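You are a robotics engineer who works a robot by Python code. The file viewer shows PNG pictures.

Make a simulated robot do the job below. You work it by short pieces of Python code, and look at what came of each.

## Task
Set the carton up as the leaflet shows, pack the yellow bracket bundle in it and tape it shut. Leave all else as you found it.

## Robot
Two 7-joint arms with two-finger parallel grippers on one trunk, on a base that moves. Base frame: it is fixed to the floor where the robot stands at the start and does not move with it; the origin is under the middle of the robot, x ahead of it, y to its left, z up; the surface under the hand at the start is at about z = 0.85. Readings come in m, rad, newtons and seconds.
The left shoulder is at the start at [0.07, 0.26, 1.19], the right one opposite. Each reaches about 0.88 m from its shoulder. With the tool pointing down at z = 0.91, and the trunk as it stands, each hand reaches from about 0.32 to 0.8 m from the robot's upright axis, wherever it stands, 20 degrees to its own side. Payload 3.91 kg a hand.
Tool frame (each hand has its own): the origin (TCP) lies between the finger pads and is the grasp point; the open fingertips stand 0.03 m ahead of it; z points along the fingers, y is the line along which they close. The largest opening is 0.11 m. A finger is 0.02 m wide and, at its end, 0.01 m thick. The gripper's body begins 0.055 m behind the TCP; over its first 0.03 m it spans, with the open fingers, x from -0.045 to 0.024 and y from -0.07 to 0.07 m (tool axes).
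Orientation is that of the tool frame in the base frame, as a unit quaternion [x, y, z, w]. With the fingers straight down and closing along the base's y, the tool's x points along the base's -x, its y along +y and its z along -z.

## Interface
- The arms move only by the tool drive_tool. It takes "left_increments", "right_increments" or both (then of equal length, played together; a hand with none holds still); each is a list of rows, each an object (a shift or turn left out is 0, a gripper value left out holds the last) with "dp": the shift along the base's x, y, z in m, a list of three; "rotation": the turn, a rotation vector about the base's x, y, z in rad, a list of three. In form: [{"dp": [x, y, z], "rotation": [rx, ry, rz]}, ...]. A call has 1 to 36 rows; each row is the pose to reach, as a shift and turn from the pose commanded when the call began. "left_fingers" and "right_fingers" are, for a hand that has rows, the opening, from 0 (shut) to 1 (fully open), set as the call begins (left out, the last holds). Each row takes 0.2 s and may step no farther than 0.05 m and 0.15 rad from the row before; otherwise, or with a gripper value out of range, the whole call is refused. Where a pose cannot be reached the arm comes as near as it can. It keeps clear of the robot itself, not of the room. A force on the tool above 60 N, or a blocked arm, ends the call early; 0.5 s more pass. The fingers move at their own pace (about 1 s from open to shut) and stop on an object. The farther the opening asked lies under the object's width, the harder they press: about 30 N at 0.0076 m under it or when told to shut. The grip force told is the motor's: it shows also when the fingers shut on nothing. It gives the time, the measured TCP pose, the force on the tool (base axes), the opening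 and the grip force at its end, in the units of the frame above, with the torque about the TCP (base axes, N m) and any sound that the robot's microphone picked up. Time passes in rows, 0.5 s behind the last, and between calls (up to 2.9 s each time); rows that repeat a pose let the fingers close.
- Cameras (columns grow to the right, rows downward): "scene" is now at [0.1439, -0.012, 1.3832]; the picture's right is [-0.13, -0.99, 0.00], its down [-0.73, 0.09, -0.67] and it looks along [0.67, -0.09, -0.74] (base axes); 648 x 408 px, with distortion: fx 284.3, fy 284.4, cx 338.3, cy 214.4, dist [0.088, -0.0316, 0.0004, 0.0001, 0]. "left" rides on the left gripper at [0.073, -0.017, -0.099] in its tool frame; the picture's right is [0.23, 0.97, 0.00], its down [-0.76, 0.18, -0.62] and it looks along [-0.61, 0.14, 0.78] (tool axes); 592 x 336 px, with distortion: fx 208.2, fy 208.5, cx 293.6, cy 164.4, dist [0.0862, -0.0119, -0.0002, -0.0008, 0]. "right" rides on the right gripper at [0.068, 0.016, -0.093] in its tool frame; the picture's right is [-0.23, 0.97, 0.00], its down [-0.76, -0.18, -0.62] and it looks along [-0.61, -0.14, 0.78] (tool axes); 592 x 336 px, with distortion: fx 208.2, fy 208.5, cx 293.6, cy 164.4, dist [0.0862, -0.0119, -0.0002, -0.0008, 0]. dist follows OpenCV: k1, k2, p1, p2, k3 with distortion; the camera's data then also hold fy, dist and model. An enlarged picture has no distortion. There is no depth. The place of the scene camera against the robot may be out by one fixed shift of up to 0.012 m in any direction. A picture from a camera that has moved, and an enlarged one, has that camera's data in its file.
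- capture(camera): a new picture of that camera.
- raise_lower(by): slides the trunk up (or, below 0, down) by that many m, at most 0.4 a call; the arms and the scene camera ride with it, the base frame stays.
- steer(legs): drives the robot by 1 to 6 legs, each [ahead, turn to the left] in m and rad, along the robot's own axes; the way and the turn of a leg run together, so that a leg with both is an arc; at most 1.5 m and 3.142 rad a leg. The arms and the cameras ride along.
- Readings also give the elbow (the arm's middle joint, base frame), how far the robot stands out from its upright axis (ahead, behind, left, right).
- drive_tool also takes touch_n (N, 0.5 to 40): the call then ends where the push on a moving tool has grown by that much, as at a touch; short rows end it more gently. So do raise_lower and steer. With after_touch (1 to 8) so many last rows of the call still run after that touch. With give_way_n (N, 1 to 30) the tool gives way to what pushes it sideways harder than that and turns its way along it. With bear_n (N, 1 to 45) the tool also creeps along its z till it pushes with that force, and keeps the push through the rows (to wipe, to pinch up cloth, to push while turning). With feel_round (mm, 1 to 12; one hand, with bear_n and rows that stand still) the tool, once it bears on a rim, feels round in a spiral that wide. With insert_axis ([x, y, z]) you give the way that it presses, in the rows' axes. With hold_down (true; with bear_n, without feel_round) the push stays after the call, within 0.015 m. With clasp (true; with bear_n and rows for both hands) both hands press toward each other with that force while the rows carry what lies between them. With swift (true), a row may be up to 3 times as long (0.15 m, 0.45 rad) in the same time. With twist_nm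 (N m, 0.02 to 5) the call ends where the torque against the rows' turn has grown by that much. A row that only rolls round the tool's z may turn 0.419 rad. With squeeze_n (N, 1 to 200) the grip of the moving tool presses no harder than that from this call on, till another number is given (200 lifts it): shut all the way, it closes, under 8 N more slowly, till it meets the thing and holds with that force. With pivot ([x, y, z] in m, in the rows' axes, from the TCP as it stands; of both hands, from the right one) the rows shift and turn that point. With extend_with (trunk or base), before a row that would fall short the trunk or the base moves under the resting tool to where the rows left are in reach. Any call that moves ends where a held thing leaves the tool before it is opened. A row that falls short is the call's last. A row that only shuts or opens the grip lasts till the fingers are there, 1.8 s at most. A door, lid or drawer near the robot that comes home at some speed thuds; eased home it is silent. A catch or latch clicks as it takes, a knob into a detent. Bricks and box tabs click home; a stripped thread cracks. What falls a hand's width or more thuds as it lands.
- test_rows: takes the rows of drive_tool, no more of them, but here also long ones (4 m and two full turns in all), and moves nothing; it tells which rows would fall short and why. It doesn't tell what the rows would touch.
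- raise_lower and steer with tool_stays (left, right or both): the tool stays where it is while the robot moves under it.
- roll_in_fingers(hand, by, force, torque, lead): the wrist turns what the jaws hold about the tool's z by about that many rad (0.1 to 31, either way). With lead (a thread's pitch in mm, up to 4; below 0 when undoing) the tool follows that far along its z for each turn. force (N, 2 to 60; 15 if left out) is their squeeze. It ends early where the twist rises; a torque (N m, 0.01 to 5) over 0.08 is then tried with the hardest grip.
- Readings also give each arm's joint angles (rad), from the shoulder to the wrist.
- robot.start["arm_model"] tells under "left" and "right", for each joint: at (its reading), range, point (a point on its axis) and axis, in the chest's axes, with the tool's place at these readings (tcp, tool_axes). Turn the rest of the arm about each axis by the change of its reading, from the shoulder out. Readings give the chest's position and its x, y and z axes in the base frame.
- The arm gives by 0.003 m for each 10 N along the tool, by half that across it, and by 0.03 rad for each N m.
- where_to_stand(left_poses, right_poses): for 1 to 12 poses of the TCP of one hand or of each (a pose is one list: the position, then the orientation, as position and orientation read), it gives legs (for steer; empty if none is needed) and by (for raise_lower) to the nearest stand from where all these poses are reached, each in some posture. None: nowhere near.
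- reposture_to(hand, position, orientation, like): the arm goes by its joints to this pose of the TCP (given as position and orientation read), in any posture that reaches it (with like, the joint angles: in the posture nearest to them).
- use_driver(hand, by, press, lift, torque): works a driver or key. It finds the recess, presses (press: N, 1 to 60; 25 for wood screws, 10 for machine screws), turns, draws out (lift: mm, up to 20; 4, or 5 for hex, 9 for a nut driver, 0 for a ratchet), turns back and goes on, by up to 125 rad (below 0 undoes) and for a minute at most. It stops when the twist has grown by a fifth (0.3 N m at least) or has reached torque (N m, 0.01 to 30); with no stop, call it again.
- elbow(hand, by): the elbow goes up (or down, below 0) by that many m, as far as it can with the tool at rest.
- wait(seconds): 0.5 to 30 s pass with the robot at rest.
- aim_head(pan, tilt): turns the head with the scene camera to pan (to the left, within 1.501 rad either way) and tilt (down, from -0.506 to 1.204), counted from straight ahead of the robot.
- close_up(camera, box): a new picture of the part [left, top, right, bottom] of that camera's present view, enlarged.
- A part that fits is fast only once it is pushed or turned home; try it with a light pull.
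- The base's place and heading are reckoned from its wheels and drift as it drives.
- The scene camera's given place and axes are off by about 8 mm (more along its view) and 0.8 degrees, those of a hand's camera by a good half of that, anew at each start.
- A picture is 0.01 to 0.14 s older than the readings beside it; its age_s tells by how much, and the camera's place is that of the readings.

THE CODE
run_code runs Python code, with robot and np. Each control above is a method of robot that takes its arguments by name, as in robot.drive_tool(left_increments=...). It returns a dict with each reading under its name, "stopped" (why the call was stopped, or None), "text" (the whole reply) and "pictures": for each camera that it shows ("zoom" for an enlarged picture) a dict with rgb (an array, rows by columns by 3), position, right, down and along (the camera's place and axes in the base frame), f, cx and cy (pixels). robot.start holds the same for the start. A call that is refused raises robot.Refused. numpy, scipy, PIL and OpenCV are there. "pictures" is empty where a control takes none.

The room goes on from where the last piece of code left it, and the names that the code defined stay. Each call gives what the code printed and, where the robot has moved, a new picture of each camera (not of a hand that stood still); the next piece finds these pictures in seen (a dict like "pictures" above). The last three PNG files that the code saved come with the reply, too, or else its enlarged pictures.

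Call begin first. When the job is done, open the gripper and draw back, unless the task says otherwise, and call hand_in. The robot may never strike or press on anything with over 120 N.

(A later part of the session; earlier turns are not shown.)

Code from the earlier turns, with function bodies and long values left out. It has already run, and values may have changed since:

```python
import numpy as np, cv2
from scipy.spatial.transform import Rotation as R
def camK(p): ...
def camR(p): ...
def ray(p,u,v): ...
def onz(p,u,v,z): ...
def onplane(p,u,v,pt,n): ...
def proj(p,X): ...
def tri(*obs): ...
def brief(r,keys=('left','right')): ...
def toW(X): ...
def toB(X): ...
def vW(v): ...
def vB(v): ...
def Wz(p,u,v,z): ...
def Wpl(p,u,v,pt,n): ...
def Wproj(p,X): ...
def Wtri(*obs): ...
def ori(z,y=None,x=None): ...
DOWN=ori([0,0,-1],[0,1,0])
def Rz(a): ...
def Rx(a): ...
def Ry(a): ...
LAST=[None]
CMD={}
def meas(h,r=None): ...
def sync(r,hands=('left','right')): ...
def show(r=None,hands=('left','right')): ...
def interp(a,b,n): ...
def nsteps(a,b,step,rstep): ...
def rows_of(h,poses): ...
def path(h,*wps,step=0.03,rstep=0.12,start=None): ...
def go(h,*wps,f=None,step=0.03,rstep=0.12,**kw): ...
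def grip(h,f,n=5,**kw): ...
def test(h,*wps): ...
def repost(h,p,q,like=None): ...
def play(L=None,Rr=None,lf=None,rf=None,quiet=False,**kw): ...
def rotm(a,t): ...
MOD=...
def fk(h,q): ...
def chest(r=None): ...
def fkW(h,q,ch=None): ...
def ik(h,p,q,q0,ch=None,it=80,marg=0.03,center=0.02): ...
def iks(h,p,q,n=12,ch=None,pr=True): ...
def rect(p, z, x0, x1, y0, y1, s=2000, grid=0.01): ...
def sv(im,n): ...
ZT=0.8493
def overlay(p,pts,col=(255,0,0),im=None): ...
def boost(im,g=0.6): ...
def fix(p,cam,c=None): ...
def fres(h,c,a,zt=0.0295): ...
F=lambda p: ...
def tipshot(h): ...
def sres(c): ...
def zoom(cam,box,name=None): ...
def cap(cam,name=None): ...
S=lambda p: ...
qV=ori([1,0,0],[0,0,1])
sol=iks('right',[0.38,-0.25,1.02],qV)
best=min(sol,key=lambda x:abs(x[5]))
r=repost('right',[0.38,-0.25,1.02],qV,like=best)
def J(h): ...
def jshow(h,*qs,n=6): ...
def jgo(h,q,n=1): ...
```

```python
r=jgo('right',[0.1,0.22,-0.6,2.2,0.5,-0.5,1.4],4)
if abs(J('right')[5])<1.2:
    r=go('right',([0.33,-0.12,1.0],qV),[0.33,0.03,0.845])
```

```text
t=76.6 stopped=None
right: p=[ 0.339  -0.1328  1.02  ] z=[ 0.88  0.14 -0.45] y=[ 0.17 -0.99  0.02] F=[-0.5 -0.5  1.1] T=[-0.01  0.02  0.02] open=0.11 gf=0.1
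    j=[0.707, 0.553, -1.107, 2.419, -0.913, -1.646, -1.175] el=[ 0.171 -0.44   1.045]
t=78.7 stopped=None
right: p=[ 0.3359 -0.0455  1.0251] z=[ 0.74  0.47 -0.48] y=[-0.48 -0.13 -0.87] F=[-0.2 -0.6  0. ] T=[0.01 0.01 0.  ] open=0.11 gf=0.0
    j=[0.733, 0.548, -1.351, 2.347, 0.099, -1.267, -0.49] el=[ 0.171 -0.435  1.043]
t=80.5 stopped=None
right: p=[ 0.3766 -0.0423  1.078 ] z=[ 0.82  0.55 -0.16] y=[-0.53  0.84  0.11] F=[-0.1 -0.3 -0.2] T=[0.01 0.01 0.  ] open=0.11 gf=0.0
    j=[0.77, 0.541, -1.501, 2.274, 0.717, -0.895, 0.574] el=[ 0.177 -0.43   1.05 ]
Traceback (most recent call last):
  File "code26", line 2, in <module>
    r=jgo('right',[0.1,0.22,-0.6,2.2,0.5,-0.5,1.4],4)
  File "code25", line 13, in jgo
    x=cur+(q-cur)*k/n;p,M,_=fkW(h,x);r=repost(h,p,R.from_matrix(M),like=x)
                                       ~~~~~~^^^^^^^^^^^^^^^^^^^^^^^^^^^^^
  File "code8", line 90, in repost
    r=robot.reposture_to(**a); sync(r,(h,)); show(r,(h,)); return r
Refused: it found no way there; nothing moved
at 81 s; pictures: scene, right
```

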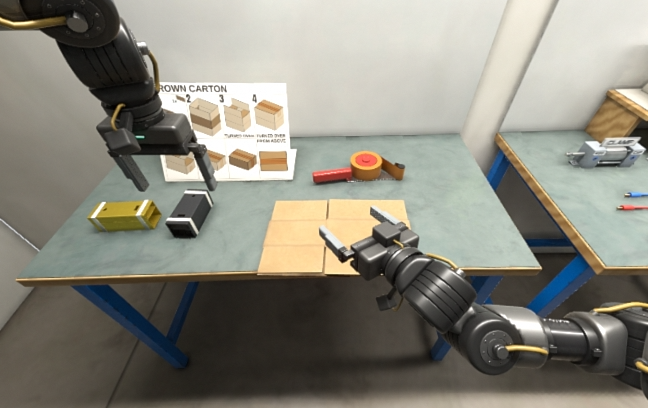

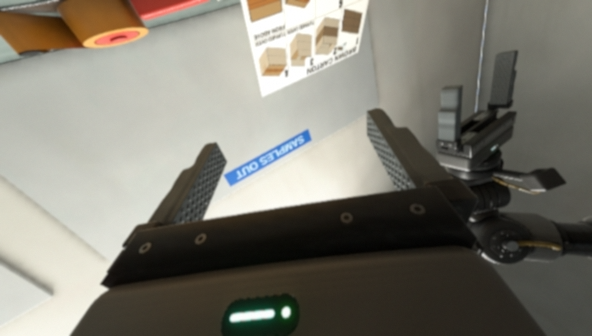

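```python
r=robot.elbow(hand='right',by=-0.13);sync(r,('right',));show(r,('right',))
r=go('right',([0.34,-0.08,1.0],qV),[0.33,0.03,0.845])
```

```text
t=82.3 stopped=None
right: p=[ 0.3771 -0.0418  1.0774] z=[ 0.82  0.55 -0.16] y=[-0.54  0.84  0.1 ] F=[0.  0.  0.4] T=[-0.04  0.03  0.01] open=0.11 gf=0.1
    j=[0.161, 0.155, -0.496, 2.276, -0.26, -0.888, 0.501] el=[ 0.028 -0.305  0.923]
t=88.3 stopped=None
right: p=[0.3283 0.0248 0.8516] z=[ 1.   -0.    0.01] y=[-0.01 -0.    1.  ] F=[ 0.1 -0.1  1.1] T=[ 0.01  0.01 -0.04] open=0.11 gf=0.0
    j=[0.072, -0.127, -1.234, 1.264, 1.218, 0.038, 1.738] el=[-0.018 -0.182  0.922]
  >> right hand out of reach, approached as far as the arm can: row 21 (row 21: the arm would meet the robot's body; short by 0.009 m and 0.0 rad)
at 88 s; pictures: scene, right
```

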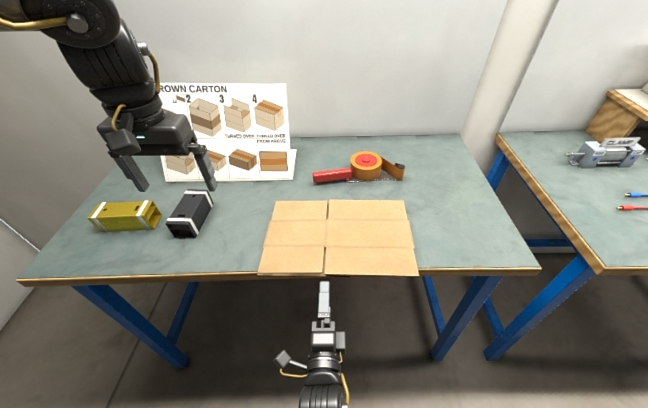

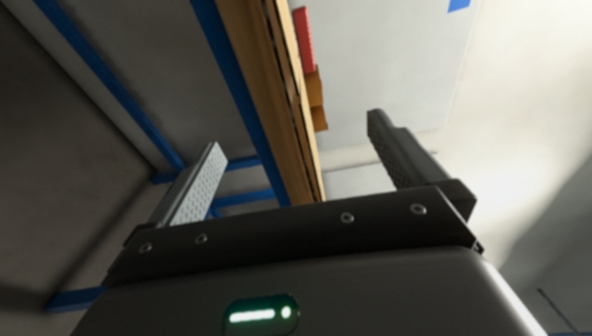

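```python
def rectP(p,org,eu,ev,u0,u1,v0,v1,s=2000,grid=0.01):
    # plane view: columns along eu (u0..u1), rows up along ev (v1 at top)
    H=int((v1-v0)*s);Wd=int((u1-u0)*s);org,eu,ev=map(lambda a:np.array(a,float),(org,eu,ev))
    U,V=np.meshgrid(u0+(np.arange(Wd)+.5)/s,v1-(np.arange(H)+.5)/s)
    X=org+U.reshape(-1,1)*eu+V.reshape(-1,1)*ev
    uv=Wproj(p,X).reshape(H,Wd,2).astype(np.float32)
    c=(toB(X)-p['position'])@camR(p);badm=((c[:,2]<0.01)|(np.hypot(c[:,0],c[:,1])>1.75*c[:,2])).reshape(H,Wd);uv[badm]=-10
    im=cv2.remap(np.ascontiguousarray(p['rgb']),uv[...,0],uv[...,1],cv2.INTER_LINEAR)
    if grid:
        ov=im.copy();tx=[]
        for k in range(int(np.ceil(v0/grid)),int(np.floor(v1/grid))+1):
            v=int((v1-k*grid)*s);cv2.line(ov,(0,v),(Wd,v),(0,255,255) if k%5==0 else (0,90,255),1)
            if k%5==0: tx.append((f"{k*grid:.2f}",(2,v-2)))
        for k in range(int(np.ceil(u0/grid)),int(np.floor(u1/grid))+1):
            u=int((k*grid-u0)*s);cv2.line(ov,(u,0),(u,H),(0,255,255) if k%5==0 else (0,90,255),1)
            if k%5==0: tx.append((f"{k*grid:.2f}",(u+2,12)))
        im=cv2.addWeighted(im,0.75,ov,0.25,0)
        for t,o in tx: cv2.putText(im,t,o,0,0.4,(255,255,0),1)
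    return im
def zoomat(cam,pts,pad=10,name=None):
    c=cap(cam);uv=Wproj(c,pts);Hh,Ww=c['rgb'].shape[:2]
    lo=np.maximum(uv.min(0)-pad,0);hi=np.minimum(uv.max(0)+pad,[Ww,Hh])
    return zoom(cam,[lo[0],lo[1],hi[0],hi[1]],name)
r=go('right',([0.33,0.03,0.848],Rz(25)*qV))
v1=cap('right')
v1z=zoomat('right',[[0.415,0.1,0.84],[0.415,-0.15,0.88]])
a=rectP(v1z,[0.415,0,0],[0,-1,0],[0,0,1],-0.2,0.22,0.83,0.89,2500);b=rectP(v1,[0.415,0,0],[0,-1,0],[0,0,1],-0.2,0.22,0.83,0.89,2500)
sv(boost(np.vstack([a,b]),0.7),'a.png')
zoomat('right',[[0.415,0.04,0.85],[0.415,-0.06,0.87]],name='b.png')
```

```text
t=89.5 stopped=None
right: p=[0.3305 0.0297 0.8477] z=[ 0.91  0.43 -0.  ] y=[0. 0. 1.] F=[1.1 0.6 0.4] T=[ 0.01 -0.02  0.04] open=0.11 gf=0.0
    j=[0.195, 0.175, -1.368, 1.501, 0.873, -0.054, 1.869] el=[ 0.021 -0.299  0.919]
at 90 s; pictures: scene, right, a.png, b.png
```

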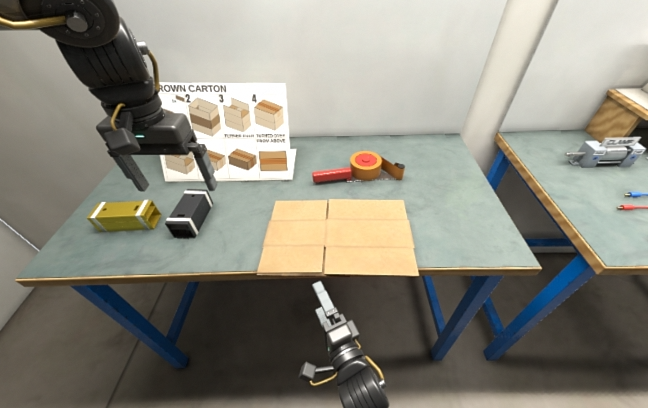

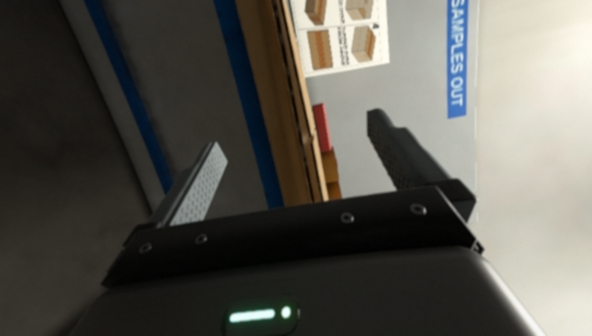

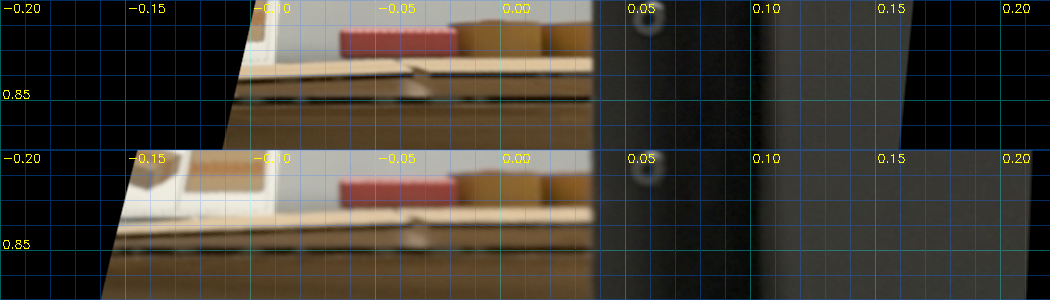

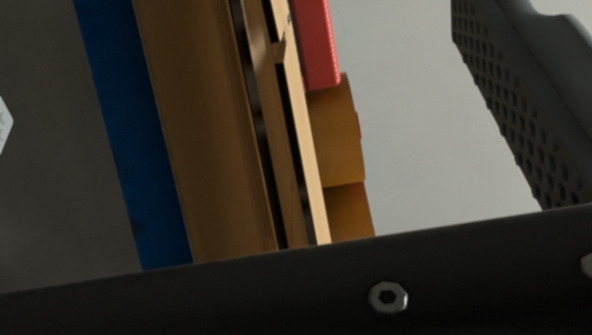

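```python
def test(h,*wps,**k):
    P=path(h,*wps,step=0.1,rstep=0.3)
    p0,q0=CMD[h];rows=[];prev=np.zeros(3)
    for p,q in P:
        rv=(q*q0.inv()).as_rotvec();n=np.linalg.norm(rv)
        if n>1e-6:
            alt=rv-2*np.pi*rv/n
            if np.linalg.norm(alt-prev)<np.linalg.norm(rv-prev): rv=alt
        prev=rv;rows.append({"dp":[float(x) for x in vB(p-p0)],"rotation":[float(x) for x in vB(rv)]})
    r=robot.test_rows(**{h+'_increments':rows}); print(len(rows),'rows:',r['text']); return r
def sim(h,P,q0=None,ch=None,every=3):
    x=J(h) if q0 is None else np.array(q0);m=MOD[h];worst=0
    for i,(p,q) in enumerate(P):
        x,a,b=ik(h,p,q,x,ch,it=40)
        worst=max(worst,a,b*0.3)
        if every and (i%every==0 or i==len(P)-1 or a>0.002 or b>0.01): print(i,np.round(p,2),np.round(x,2),'el',np.round(fkW(h,x,ch)[2][3],2),'ERR %.3f %.3f'%(a,b) if a>0.002 or b>0.01 else '')
    return x,worst
r=go('right',([0.33,-0.14,0.87],qV))
qC=ori([1,0,0],[0,1,0])  # camera down
print(qC.as_matrix()[:,0])
wps=(([0.42,0.26,1.05],Ry(-45)*DOWN),([0.40,0.2,0.98],Rx(45)*Ry(-70)*DOWN),([0.33,0.12,0.92],Ry(20)*qV))
sim('left',path('left',*wps));test('left',*wps)
```

```text
t=91.7 stopped=None
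right: p=[ 0.3316 -0.1401  0.871 ] z=[ 1.    0.   -0.01] y=[0.01 0.   1.  ] F=[-0.5 -0.6 -0.8] T=[-0.03  0.02  0.  ] open=0.11 gf=0.2
    j=[0.063, 0.319, -1.222, 1.717, 1.187, -0.113, 1.752] el=[-0.026 -0.352  0.924]
[ 0.  0. -1.]
0 [0.43 0.28 1.14] [ 2.11  0.64 -2.04  1.82 -1.3   0.28  2.74] el [0.24 0.46 1.44] 
3 [0.42 0.27 1.1 ] [ 1.95  0.74 -1.94  2.12 -1.25 -0.25  2.94] el [0.24 0.49 1.39] 
5 [0.42 0.26 1.07] [ 1.59  0.8  -1.6   2.23 -1.44 -0.66  2.97] el [0.25 0.5  1.3 ] ERR 0.004 0.016
6 [0.42 0.26 1.05] [ 1.47  0.81 -1.56  2.26 -1.44 -0.87  2.97] el [0.24 0.51 1.26] ERR 0.005 0.019
7 [0.42 0.25 1.04] [ 1.5   0.76 -1.67  2.26 -1.44 -0.97  2.97] el [0.26 0.49 1.27] ERR 0.011 0.042
8 [0.42 0.24 1.03] [ 1.51  0.71 -1.78  2.24 -1.44 -1.08  2.97] el [0.27 0.48 1.27] ERR 0.018 0.066
9 [0.41 0.24 1.02] [ 1.52  0.65 -1.88  2.22 -1.44 -1.18  2.97] el [0.28 0.46 1.27] ERR 0.025 0.092
10 [0.41 0.23 1.02] [ 1.52  0.59 -1.97  2.18 -1.44 -1.27  2.97] el [0.29 0.44 1.26] ERR 0.033 0.119
11 [0.41 0.22 1.01] [ 1.51  0.54 -2.05  2.14 -1.44 -1.36  2.97] el [0.3  0.42 1.26] ERR 0.041 0.146
12 [0.4  0.22 1.  ] [ 0.84  0.66 -1.28  2.21 -0.85 -1.83  1.67] el [0.2  0.46 1.09] 
15 [0.39 0.19 0.97] [ 1.3   0.46 -2.17  2.14 -0.36 -1.98  1.64] el [0.29 0.4  1.18] 
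18 [0.36 0.16 0.95] [ 1.43  0.23 -2.53  2.14 -0.01 -1.98  1.36] el [0.32 0.32 1.21] 
21 [0.34 0.13 0.93] [ 1.25  0.3  -2.28  2.14 -0.42 -1.98  1.19] el [0.3  0.34 1.15] 
22 [0.33 0.12 0.92] [ 1.14  0.33 -2.12  2.13 -0.62 -1.98  1.13] el [0.28 0.35 1.12] 
9 rows: left hand would fall short: row 3, 4, 5, 6, 7, 8, 9 (row 3: joint 5, 7 at its end (1 is at the shoulder); short by 0.019 m and 0.14 rad; another posture of the arm reaches the last pose; with extend_with the robot looks for a place from which the rows are in reach)
at 92 s; pictures: scene, right
```

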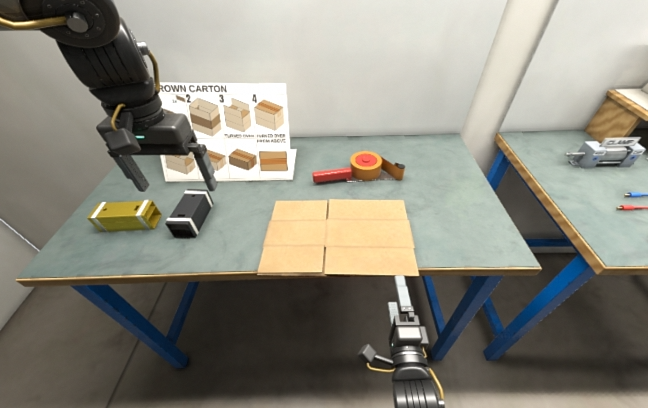

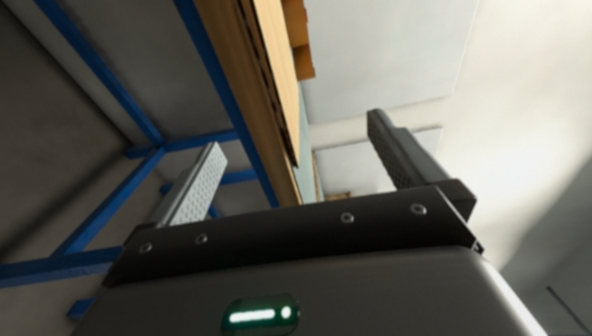

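```python
sol=iks('left',[0.33,0.16,0.95],qV)
def feas(h,p,q,ch,n=10):
    s=iks(h,p,q,n=n,ch=ch,pr=False);m=MOD[h]
    s=[x for x in s if abs(x[5])<1.5]
    return s
c,C=chest()
for dx in (0.0,0.08):
  for dz in (0,0.07,0.13):
    ch=(c+[dx,0,dz],C)
    for h,y in (('left',0.12),('right',-0.12)):
        q0=[0.2,0.2,-1.0,1.7,0.9,-0.1,0.2]
        x,a,b=ik(h,[0.42,y,0.94],qC,q0,ch)
        P=path(h,([0.46,y,1.08],Ry(45)*qC),([0.54,y,1.11],DOWN),start=(np.array([0.42,y,0.94]),qC))
        xe,w=sim(h,P,x,ch,every=0);print(dx,dz,h,np.round(x,2),'->',np.round(xe,2),round(w,4))
```

```text
[-0.43 -0.24 -0.14  2.1   0.05 -0.11 -1.85] marg 0.16 el [-0.17  0.17  0.94]
[-0.22  0.22 -0.73  2.08  0.8  -0.15 -1.71] marg 0.43 el [-0.1   0.32  0.92]
0.0 0 left [ 0.09  0.18 -0.88  1.8   0.92 -0.24 -0.  ] -> [ 1.52 -0.11  0.35  0.06 -1.44 -1.93  1.55] 0.0875
0.0 0 right [ 0.12  0.17 -0.91  1.78  0.9  -0.24  0.02] -> [ 1.52 -0.37 -0.29  0.06  1.44 -1.85 -1.07] 0.0858
0.0 0.07 left [ 0.08  0.16 -0.9   1.55  0.9  -0.07  0.18] -> [ 0.96 -0.18 -0.09  1.06 -0.08 -1.98  0.29] 0.0753
0.0 0.07 right [ 0.11  0.15 -0.93  1.52  0.88 -0.08  0.19] -> [ 0.99 -0.23 -0.06  1.   -0.18 -1.98  0.36] 0.0536
0.0 0.13 left [ 0.1   0.11 -0.89  1.28  0.9   0.08  0.33] -> [ 0.86 -0.16 -0.14  1.12 -0.   -1.98  0.24] 0.0063
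0.0 0.13 right [ 0.12  0.09 -0.92  1.25  0.88  0.08  0.34] -> [ 0.9  -0.17 -0.32  1.04  0.38 -1.97 -0.05] 0.0001
0.08 0 left [-0.1   0.19 -0.91  1.98  0.96 -0.14 -0.14] -> [ 0.68 -0.09 -0.3   1.59  0.23 -1.98  0.15] 0.1451
0.08 0 right [-0.07  0.19 -0.94  1.96  0.94 -0.16 -0.12] -> [ 0.67 -0.23 -0.13  1.56 -0.19 -1.98  0.37] 0.1195
0.08 0.07 left [-0.1   0.18 -0.91  1.72  0.95  0.01  0.06] -> [ 0.64 -0.09 -0.31  1.54  0.24 -1.98  0.14] 0.1116
0.08 0.07 right [-0.07  0.18 -0.94  1.7   0.93 -0.    0.07] -> [ 0.62 -0.2  -0.15  1.52 -0.15 -1.98  0.35] 0.0889
0.08 0.13 left [-0.09  0.14 -0.9   1.46  0.95  0.14  0.23] -> [ 0.58 -0.14 -0.18  1.51 -0.06 -1.98  0.31] 0.0831
0.08 0.13 right [-0.06  0.14 -0.93  1.44  0.93  0.14  0.24] -> [ 0.63 -0.13 -0.34  1.44  0.22 -1.98  0.13] 0.0821
at 92 s; pictures: none, as the robot has not moved
```

```python
jshow('left',[1.7,0.55,-2.0,1.7,-0.7,0.0,1.6],[0.9,0.5,-1.5,2.0,0.5,-0.3,0.0],[0.0,0.3,-0.8,2.1,0.8,-0.3,-1.5],n=4)
```

```text
[ 2.05  0.56 -2.1   1.7  -1.15  0.35  2.39] tcp [0.45 0.25 1.12] z [ 0.06 -0.09 -0.99] wr [0.44 0.26 1.3 ] el [0.26 0.43 1.43]
[ 1.93  0.56 -2.06  1.7  -1.    0.23  2.13] tcp [0.47 0.21 1.07] z [ 0.12 -0.2  -0.97] wr [0.44 0.24 1.26] el [0.28 0.43 1.4 ]
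[ 1.82  0.55 -2.03  1.7  -0.85  0.12  1.86] tcp [0.47 0.17 1.04] z [ 0.18 -0.31 -0.93] wr [0.44 0.23 1.21] el [0.29 0.43 1.36]
[ 1.7   0.55 -2.    1.7  -0.7   0.    1.6 ] tcp [0.48 0.13 1.01] z [ 0.24 -0.42 -0.88] wr [0.43 0.21 1.17] el [0.3  0.43 1.32]
[ 1.5   0.54 -1.88  1.78 -0.4  -0.08  1.2 ] tcp [0.44 0.03 1.  ] z [ 0.23 -0.71 -0.66] wr [0.4  0.16 1.13] el [0.3  0.42 1.26]
[ 1.3   0.52 -1.75  1.85 -0.1  -0.15  0.8 ] tcp [ 0.41 -0.04  1.04] z [ 0.26 -0.9  -0.36] wr [0.36 0.13 1.11] el [0.29 0.42 1.19]
[ 1.1   0.51 -1.62  1.92  0.2  -0.22  0.4 ] tcp [ 0.4  -0.07  1.09] z [ 0.38 -0.92 -0.05] wr [0.33 0.11 1.1 ] el [0.27 0.41 1.13]
[ 0.9  0.5 -1.5  2.   0.5 -0.3  0. ] tcp [ 0.41 -0.04  1.13] z [ 0.57 -0.8   0.2 ] wr [0.3  0.11 1.09] el [0.23 0.41 1.08]
[ 0.68  0.45 -1.32  2.02  0.57 -0.3  -0.38] tcp [ 0.41 -0.02  1.12] z [ 0.68 -0.68  0.27] wr [0.28 0.11 1.07] el [0.19 0.39 1.02]
[ 0.45  0.4  -1.15  2.05  0.65 -0.3  -0.75] tcp [0.41 0.02 1.1 ] z [ 0.81 -0.52  0.27] wr [0.26 0.12 1.05] el [0.13 0.38 0.97]
[ 0.22  0.35 -0.98  2.08  0.73 -0.3  -1.12] tcp [0.41 0.08 1.06] z [ 0.93 -0.31  0.2 ] wr [0.23 0.14 1.02] el [0.06 0.36 0.94]
[ 0.   0.3 -0.8  2.1  0.8 -0.3 -1.5] tcp [0.39 0.15 1.  ] z [ 0.99 -0.09  0.06] wr [0.2  0.17 0.99] el [-0.02  0.35  0.92]
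at 92 s; pictures: none, as the robot has not moved
```

```python
def jrows(h,qa,qb):
    n=int(np.ceil(np.abs(np.array(qb)-qa).max()/0.07));out=[]
    for k in range(1,n+1):
        p,M,_=fkW(h,np.array(qa)+(np.array(qb)-qa)*k/n);out.append((p,R.from_matrix(M)))
    return path(h,*out,step=0.045,rstep=0.14)
def elbow(h,by):
    r=robot.elbow(hand=h,by=float(by));LAST[0]=r;return r
def jfollow(h,*qs,tol=0.03):
    qa=J(h)
    for qb in qs:
        qb=np.array(qb,float);P=jrows(h,qa,qb)
        r=play(L=P,quiet=True) if h=='left' else play(Rr=P,quiet=True)
        dz=fkW(h,qb)[2][3][2]-toW(r[h+'_elbow'])[2]
        if abs(dz)>tol: elbow(h,dz)
        print(np.round(qb,2),'->',np.round(J(h),2))
        if r['bad']: return False
        qa=qb
    return True
ok=jfollow('left',[1.7,0.55,-2.0,1.7,-0.7,0.0,1.6],[1.3,0.52,-1.75,1.85,-0.1,-0.15,0.8],[0.9,0.5,-1.5,2.0,0.5,-0.3,0.0],[0.45,0.4,-1.15,2.05,0.65,-0.3,-0.75],[0.0,0.3,-0.8,2.1,0.8,-0.3,-1.5])
if ok: go('left',([0.35,0.10,0.90],Ry(25)*qV),f=0.4)
```

```text
[ 1.7   0.55 -2.    1.7  -0.7   0.    1.6 ] -> [ 1.76  0.52 -2.13  1.71 -0.6   0.03  1.65]
[ 1.3   0.52 -1.75  1.85 -0.1  -0.15  0.8 ] -> [ 1.31  0.52 -1.76  1.85 -0.1  -0.14  0.8 ]
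[ 0.9  0.5 -1.5  2.   0.5 -0.3  0. ] -> [ 0.99  0.5  -1.64  1.99  0.61 -0.31  0.03]
[ 0.45  0.4  -1.15  2.05  0.65 -0.3  -0.75] -> [ 0.47  0.41 -1.18  2.04  0.68 -0.3  -0.74]
[ 0.   0.3 -0.8  2.1  0.8 -0.3 -1.5] -> [ 0.18  0.42 -1.1   2.09  1.09 -0.34 -1.45]
t=110.9 stopped=None
left: p=[0.3494 0.0987 0.9003] z=[ 0.91 -0.   -0.42] y=[ 0.42 -0.    0.91] F=[ 0.3  0.7 -0.3] T=[-0.01 -0.04  0.  ] open=0.0446 gf=0.1
    j=[0.056, 0.141, -1.021, 2.004, 1.225, -0.689, -1.874] el=[-0.009  0.288  0.915]
at 111 s; pictures: scene, left
```

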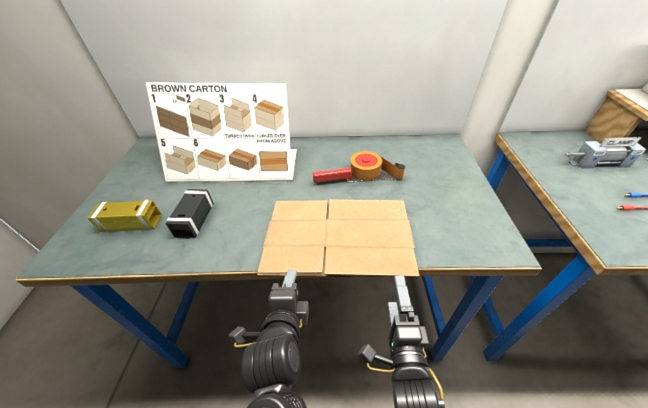

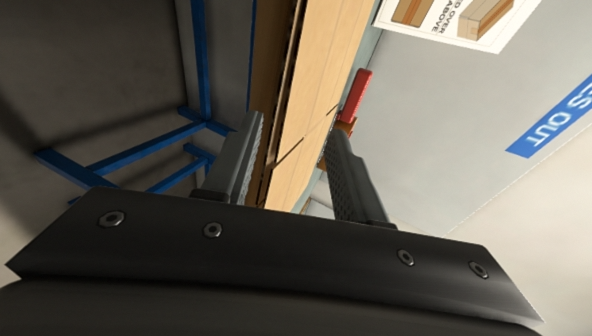

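```python
def tcp_for(P,q,side,o,zt=0.03): return np.array(P,float)-q.apply([0,side*o/2,zt])
def padtip(h,side):
    p,q=meas(h);return p+q.apply([0,side*LAST[0][h+'_opening']/2,0.03])
qLw=Ry(25)*qV
r=go('left',(tcp_for([0.398,0.055,0.860],qLw,-1,0.0446),qLw))
grip('left',0.4,2,quiet=True)
print(padtip('left',-1))
za=zoomat('left',[[0.40,0.075,0.845],[0.42,0.02,0.87]],8,'a.png')
zb=zoomat('scene',[[0.39,0.09,0.85],[0.44,0.0,0.86]],5,'b.png')
```

```text
t=111.8 stopped=None
left: p=[0.3801 0.0554 0.8931] z=[ 0.91 -0.   -0.42] y=[ 0.42 -0.    0.91] F=[-0.3 -0.2  0.4] T=[-0.02 -0.04  0.01] open=0.0446 gf=0.1
    j=[0.127, 0.031, -1.016, 1.826, 1.182, -0.677, -1.817] el=[0.02  0.246 0.92 ]
[0.3977 0.0553 0.8602]
at 112 s; pictures: scene, left, a.png, b.png
```

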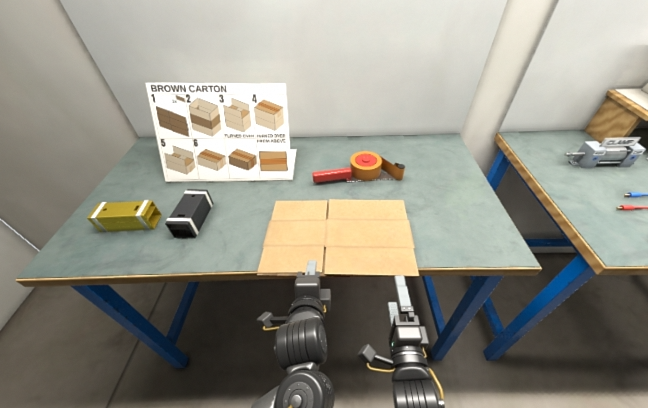

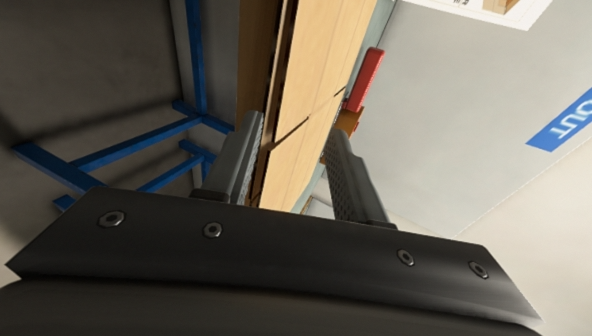

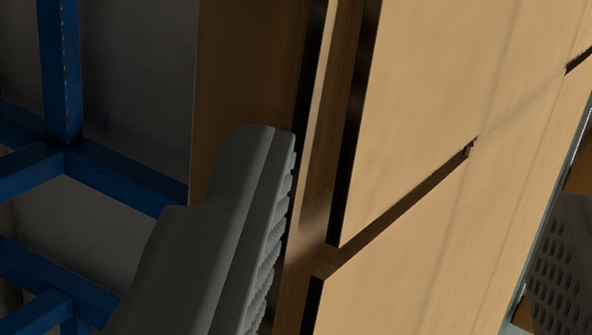

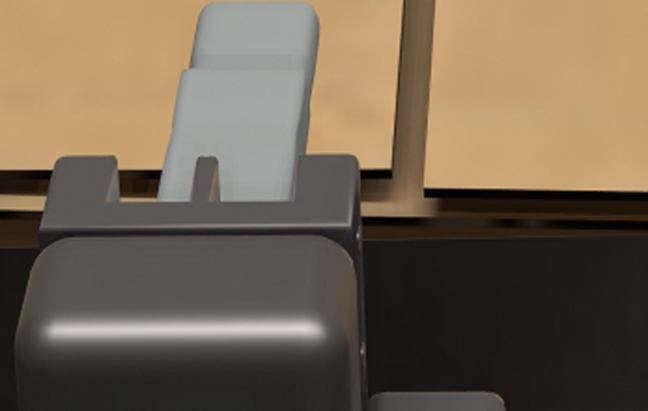

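```python
print('short top',Wtri((za,339,247),(zb,391,170)))
print('short under',Wtri((za,325,243),(zb,391,179)))
print('long top',Wtri((za,323,279),(zb,424,188)))
print('fingertip check',Wproj(za,[padtip('left',-1)+[0,0.0098,0]]))
for x in (0.412,0.416,0.420):
    print(x,'bottom flap top edge',Wpl(za,312,100,[x,0,0],[1,0,0]),'under',Wpl(za,296,100,[x,0,0],[1,0,0]),'| short under',Wpl(za,350,100,[x,0,0],[1,0,0]))
print('bottom edge by scene',Wz(zb,400,217,0.8523))
```

```text
short top (array([0.4163, 0.0335, 0.8638]), array([0.0002, 0.0002]))
short under (array([0.416 , 0.0335, 0.8609]), array([0.0001, 0.0001]))
long top (array([0.4126, 0.0274, 0.8634]), array([0.0001, 0.0001]))
fingertip check [[297.1681 126.8572]]
0.412 bottom flap top edge [0.412  0.0635 0.8548] under [0.412  0.0622 0.8517] | short under [0.412  0.0663 0.8621]
0.416 bottom flap top edge [0.416  0.0615 0.8528] under [0.416  0.0602 0.8496] | short under [0.416  0.0645 0.8603]
0.42 bottom flap top edge [0.42   0.0596 0.8508] under [0.42   0.0582 0.8474] | short under [0.42   0.0626 0.8585]
bottom edge by scene [0.4135 0.0322 0.8523]
at 112 s; pictures: none, as the robot has not moved
```

```python
r=go('left',(tcp_for([0.395,0.10,0.862],Ry(10)*qV,-1,0.0446),Ry(10)*qV),quiet=True)
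qRw=Ry(20)*qV
r=go('right',(tcp_for([0.385,-0.11,0.86],qRw,-1,0.0446),qRw),f=0.4,quiet=True)
r=go('right',(tcp_for([0.397,-0.072,0.857],qRw,-1,0.0446),qRw),quiet=True)
grip('right',0.4,2)
print(padtip('right',-1))
za=zoomat('right',[[0.40,-0.03,0.845],[0.42,-0.10,0.87]],8,'a.png')
zb=zoomat('scene',[[0.39,-0.02,0.85],[0.44,-0.13,0.86]],5,'b.png')
```

```text
t=115.7 stopped=None
right: p=[ 0.3779 -0.0722  0.889 ] z=[ 0.94 -0.   -0.35] y=[ 0.35 -0.    0.94] F=[-0.1 -0.3  0.2] T=[ 0.    0.   -0.02] open=0.0437 gf=0.0
    j=[0.187, 0.126, -1.147, 1.796, 1.18, -0.634, 1.48] el=[ 0.028 -0.28   0.921]
[ 0.3985 -0.0722  0.8581]
at 116 s; pictures: scene, right, left, a.png, b.png
```

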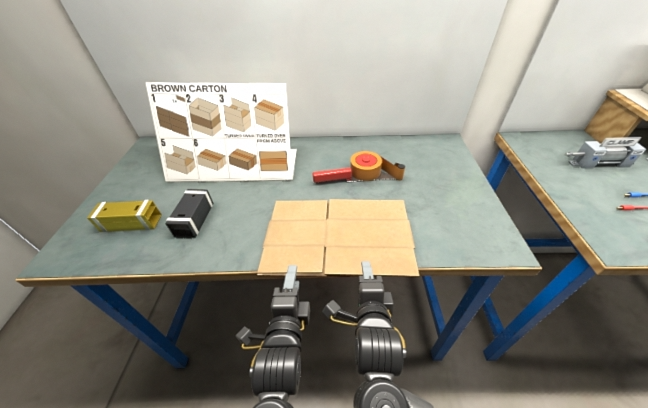

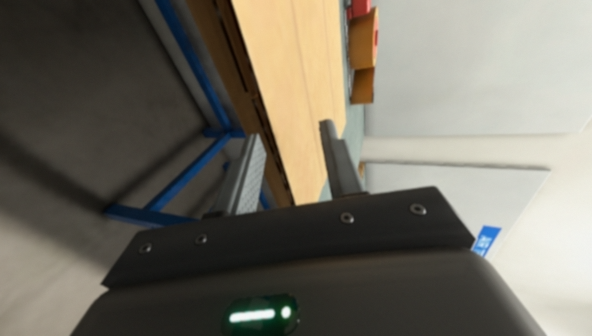

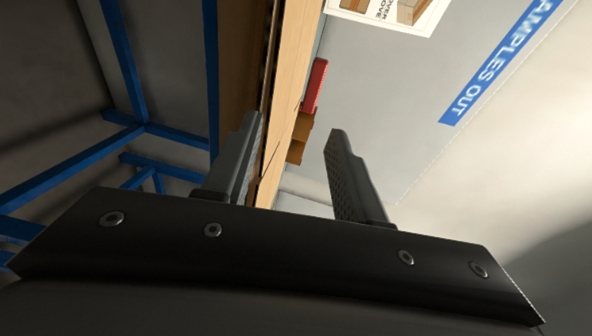

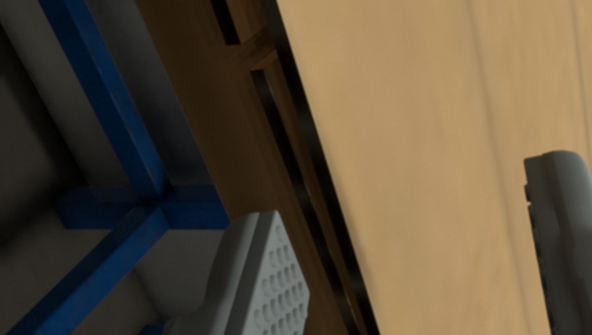

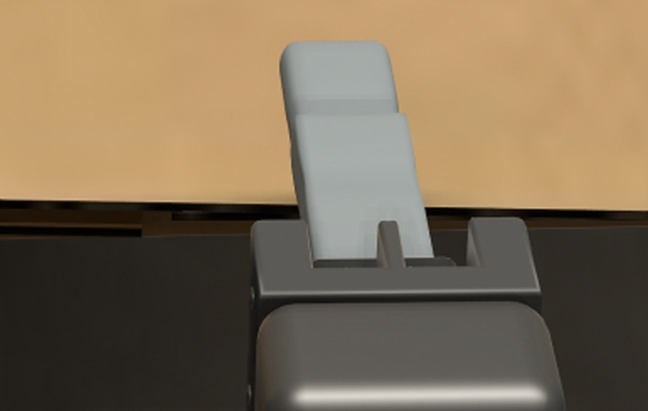

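```python
def Wline(a,b):
    ns=[];ds=[]
    for p,u1,u2 in (a,b):
        o,d1=ray(p,*u1);_,d2=ray(p,*u2);n=vW(np.cross(d1,d2));n/=np.linalg.norm(n);ns.append(n);ds.append(n@toW(o))
    def at(i,val):
        e=np.zeros(3);e[i]=1;return np.linalg.solve(np.array(ns+[e]),np.array(ds+[val]))
    return at
L=Wline((za,(277,0),(381,335)),(zb,(0,200),(648,212)))
print([L(1,y) for y in (-0.04,-0.072,-0.1)])
print('bottom long corner',Wtri((za,226,46),(zb,141,237)))
print('bottom short top corner',Wpl(za,263,69,[0.415,0,0],[1,0,0]),Wtri((za,251,71),(zb,172,220)))
print('tip check',Wproj(za,[padtip('right',-1)+[0,0.0098,0]]))
```

```text
[array([ 0.4116, -0.04  ,  0.861 ]), array([ 0.4103, -0.072 ,  0.8613]), array([ 0.4092, -0.1   ,  0.8616])]
bottom long corner (array([ 0.4116, -0.037 ,  0.848 ]), array([0.0003, 0.0003]))
bottom short top corner [ 0.415  -0.0433  0.8514] (array([ 0.4153, -0.0434,  0.8486]), array([0.0002, 0.0002]))
tip check [[287.2273 207.361 ]]
at 116 s; pictures: none, as the robot has not moved
```

```python
oR=0.0437
def tipgo(h,side,o,q,*Ps,step=0.004,**kw): return go(h,*[(tcp_for(P,q,side,o),q) for P in Ps],step=step,**kw)
tipgo('right',-1,oR,qRw,[0.405,-0.072,0.8555],[0.4142,-0.072,0.8555],quiet=True);grip('right',0.4,2,quiet=True)
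print(padtip('right',-1))
zoomat('right',[[0.40,-0.03,0.845],[0.42,-0.10,0.87]],8,'a.png')
tipgo('right',-1,oR,qRw,[0.4155,-0.072,0.860],[0.420,-0.072,0.866],step=0.002)
zoomat('right',[[0.40,-0.03,0.845],[0.42,-0.10,0.88]],8,'b.png')
```

```text
[ 0.4161 -0.0713  0.8557]
t=119.6 stopped=None
right: p=[ 0.401  -0.0724  0.8976] z=[ 0.94  0.   -0.35] y=[ 0.35 -0.    0.94] F=[ 0.8  0.2 -0.2] T=[-0.01  0.02  0.  ] open=0.0437 gf=0.0
    j=[0.227, 0.113, -1.114, 1.77, 1.136, -0.668, 1.497] el=[ 0.041 -0.277  0.926]
at 120 s; pictures: scene, right, a.png, b.png
```

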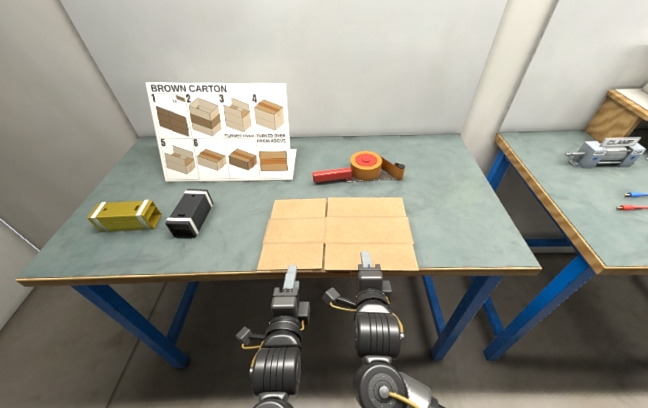

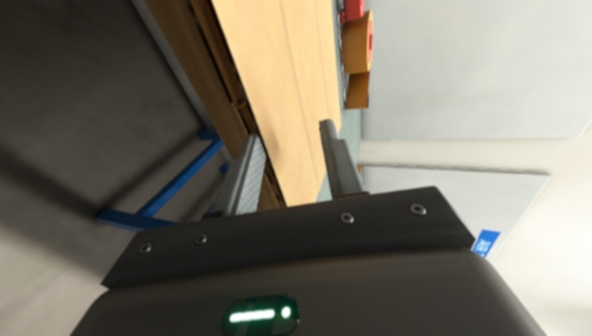

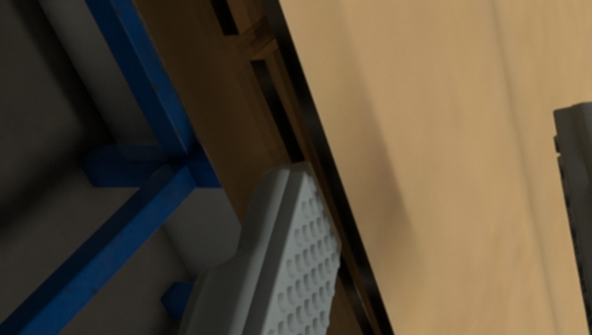

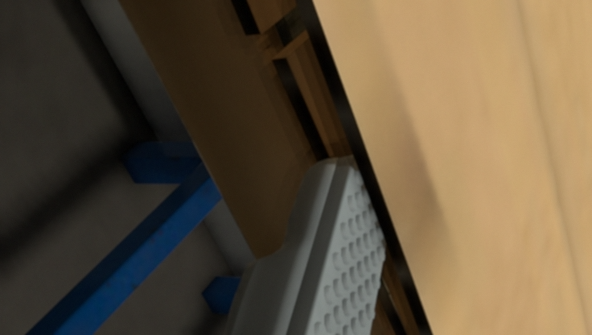

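```python
za=zoomat('left',[[0.40,0.08,0.845],[0.42,-0.12,0.88]],10,'a.png')
zb=zoomat('scene',[[0.39,0.12,0.85],[0.5,-0.22,0.86]],5,'b.png')
zc=zoomat('right',[[0.41,-0.05,0.855],[0.425,-0.085,0.875]],5);sv(boost(zc['rgb']),'c.png')
```

```text
at 120 s; pictures: a.png, b.png, c.png
```

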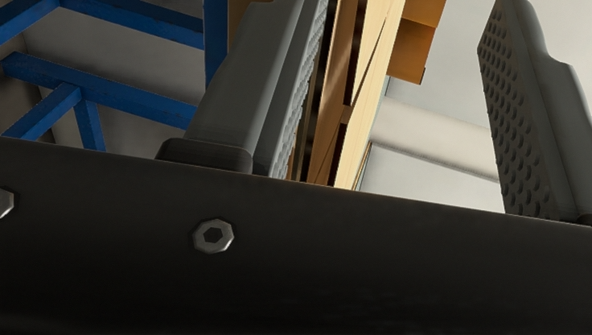

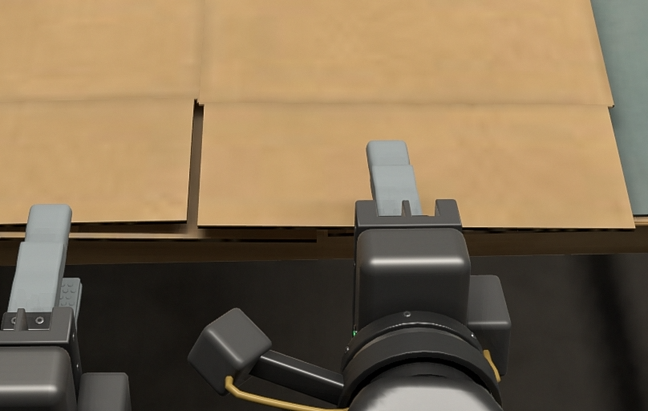

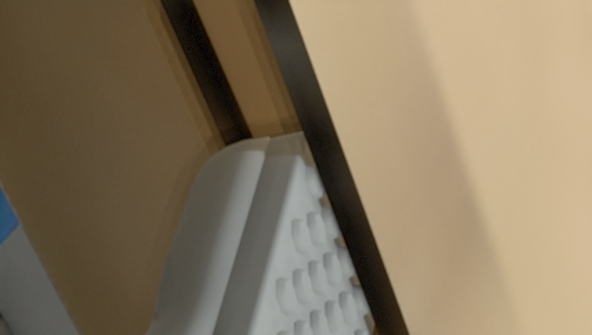

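```python
tipgo('right',-1,oR,qRw,[0.4205,-0.072,0.874],step=0.0015)
r=go('left',(tcp_for([0.40,0.075,0.866],Ry(10)*qV,-1,0.0446),Ry(10)*qV),step=0.01,quiet=True)
za=zoomat('left',[[0.40,0.09,0.845],[0.43,0.0,0.885]],10,'a.png')
zb=zoomat('scene',[[0.39,0.12,0.85],[0.46,-0.1,0.86]],5,'b.png')
zc=zoomat('right',[[0.41,-0.03,0.85],[0.425,-0.085,0.885]],5);sv(boost(zc['rgb']),'c.png')
```

```text
t=121.2 stopped=None
right: p=[ 0.4013 -0.0729  0.905 ] z=[ 0.94  0.   -0.35] y=[ 0.35 -0.    0.94] F=[-0.5 -0.9 -0.6] T=[ 0.02  0.02 -0.03] open=0.0437 gf=0.0
    j=[0.23, 0.11, -1.105, 1.794, 1.15, -0.684, 1.466] el=[ 0.04  -0.274  0.927]
at 122 s; pictures: scene, right, left, a.png, b.png, c.png
```

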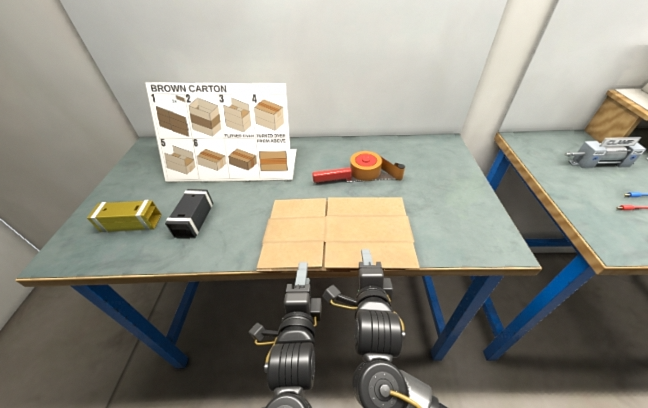

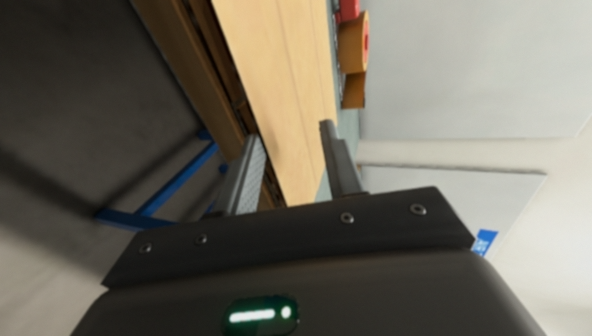

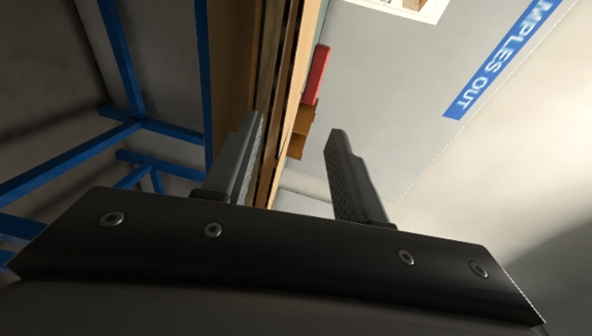

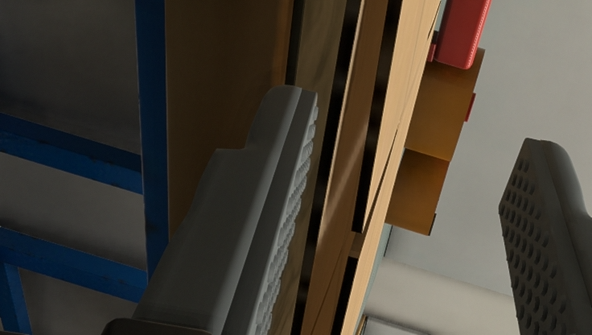

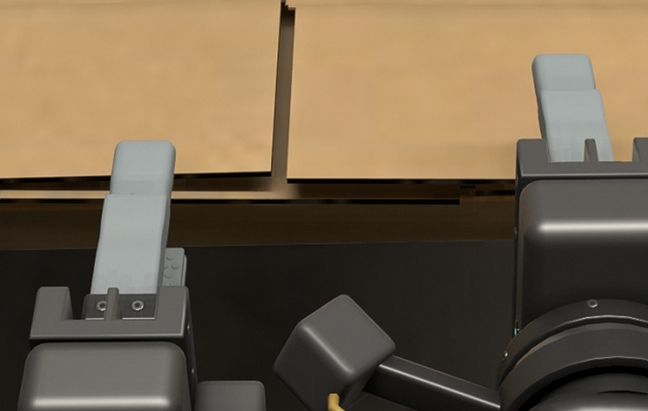

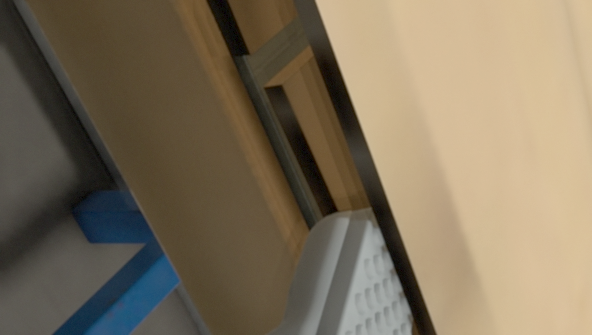

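```python
print('short top',Wtri((za,362,233),(zb,271,172)))
print('short under',Wtri((za,351,231),(zb,271,177)))
print('long top',Wtri((za,359,259),(zb,287,179)))
L=Wline((za,(361,0),(310,335)),(zb,(0,199),(459,198)))
print([L(1,y) for y in (0.09,0.06,0.03)])
L2=Wline((za,(402,0),(362,233)),(zb,(0,179),(271,172)))
print([L2(1,y) for y in (0.09,0.06,0.03)])
L3=Wline((za,(307,0),(293,85)),(zb,(0,179),(271,172)))
print('table edge',Wz(za,304,20,ZT),Wz(za,297,80,ZT),Wz(za,290,20,ZT))
print(padtip('left',-1),Wproj(za,[padtip('left',-1)+[0,0.0098,0]]))
sv(cv2.resize(boost(za['rgb'])[:,230:450],None,fx=3,fy=3,interpolation=cv2.INTER_CUBIC),'a.png')
```

```text
short top (array([0.4231, 0.0328, 0.8789]), array([0.0002, 0.0002]))
short under (array([0.4228, 0.0327, 0.8758]), array([0., 0.]))
long top (array([0.419 , 0.0266, 0.8802]), array([0.0001, 0.0001]))
[array([0.4196, 0.09  , 0.8674]), array([0.4185, 0.06  , 0.8685]), array([0.4174, 0.03  , 0.8697])]
[array([0.424 , 0.09  , 0.8759]), array([0.4234, 0.06  , 0.8775]), array([0.4228, 0.03  , 0.8792])]
table edge [0.4415 0.0809 0.8493] [0.4424 0.0634 0.8493] [0.4287 0.0848 0.8493]
[0.3999 0.0749 0.8655] [[320.2153  84.6094]]
at 122 s; pictures: a.png
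```

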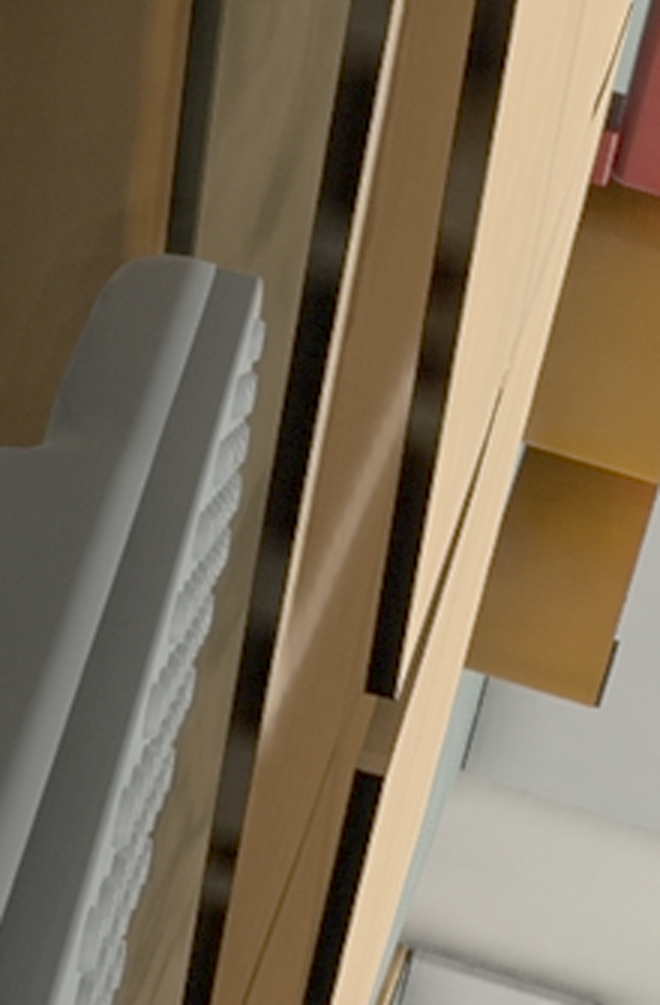

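```python
r=go('left',([0.38,0.075,0.868],qV),f=0.3,step=0.01,quiet=True)
r=go('left',[0.3922,0.075,0.8675],step=0.003,quiet=True);grip('left',0.3,3)
zoomat('left',[[0.40,0.09,0.845],[0.43,0.03,0.89]],10,'a.png')
```

```text
t=125.2 stopped=None
left: p=[0.3919 0.0738 0.8673] z=[ 1.   -0.   -0.01] y=[ 0.01 -0.    1.  ] F=[-0.3  0.1 -0.6] T=[-0.02 -0.01 -0.03] open=0.0334 gf=0.1
    j=[0.11, 0.112, -1.072, 1.511, 1.075, -0.087, -1.408] el=[0.008 0.272 0.917]
at 125 s; pictures: scene, left, a.png
```

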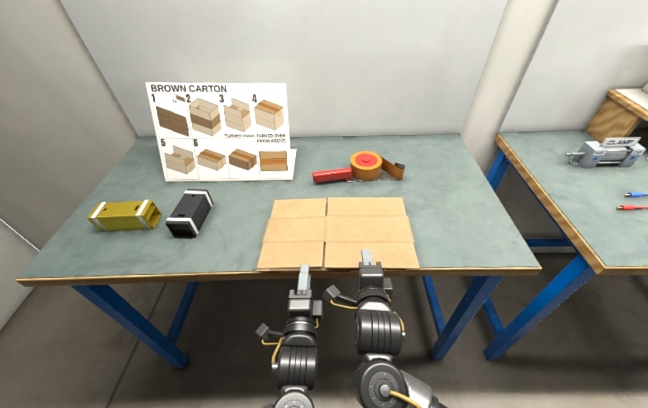

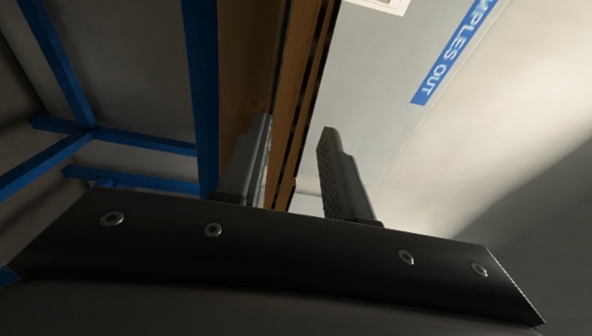

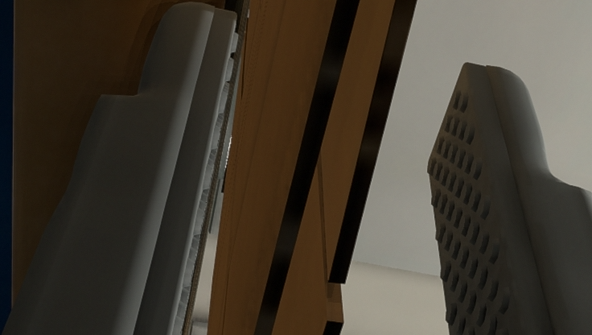

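```python
grip('left',0.12,5)
z1=zoomat('left',[[0.41,0.09,0.855],[0.43,0.05,0.885]],8);sv(boost(z1['rgb']),'a.png')
grip('left',0.0,5)
z1=zoomat('left',[[0.41,0.09,0.855],[0.43,0.05,0.885]],8);sv(boost(z1['rgb']),'b.png')
zb=zoomat('scene',[[0.39,0.12,0.85],[0.46,-0.1,0.86]],5,'c.png')
```

```text
t=126.8 stopped=None
left: p=[0.392  0.0738 0.8672] z=[ 1.   -0.   -0.01] y=[ 0.01 -0.    1.  ] F=[-0.2  0.6 -0.8] T=[0.02 0.01 0.  ] open=0.0135 gf=0.1
    j=[0.11, 0.112, -1.072, 1.511, 1.075, -0.087, -1.408] el=[0.008 0.272 0.917]
t=128.4 stopped=None
left: p=[0.3921 0.0737 0.8676] z=[ 1.   -0.   -0.01] y=[ 0.01 -0.    1.  ] F=[ 0.2 -0.6  0.4] T=[ 0.03 -0.01 -0.01] open=0.0025 gf=30.2
    j=[0.112, 0.112, -1.072, 1.513, 1.073, -0.089, -1.41] el=[0.014 0.274 0.917]
at 128 s; pictures: scene, left, a.png, b.png, c.png
```

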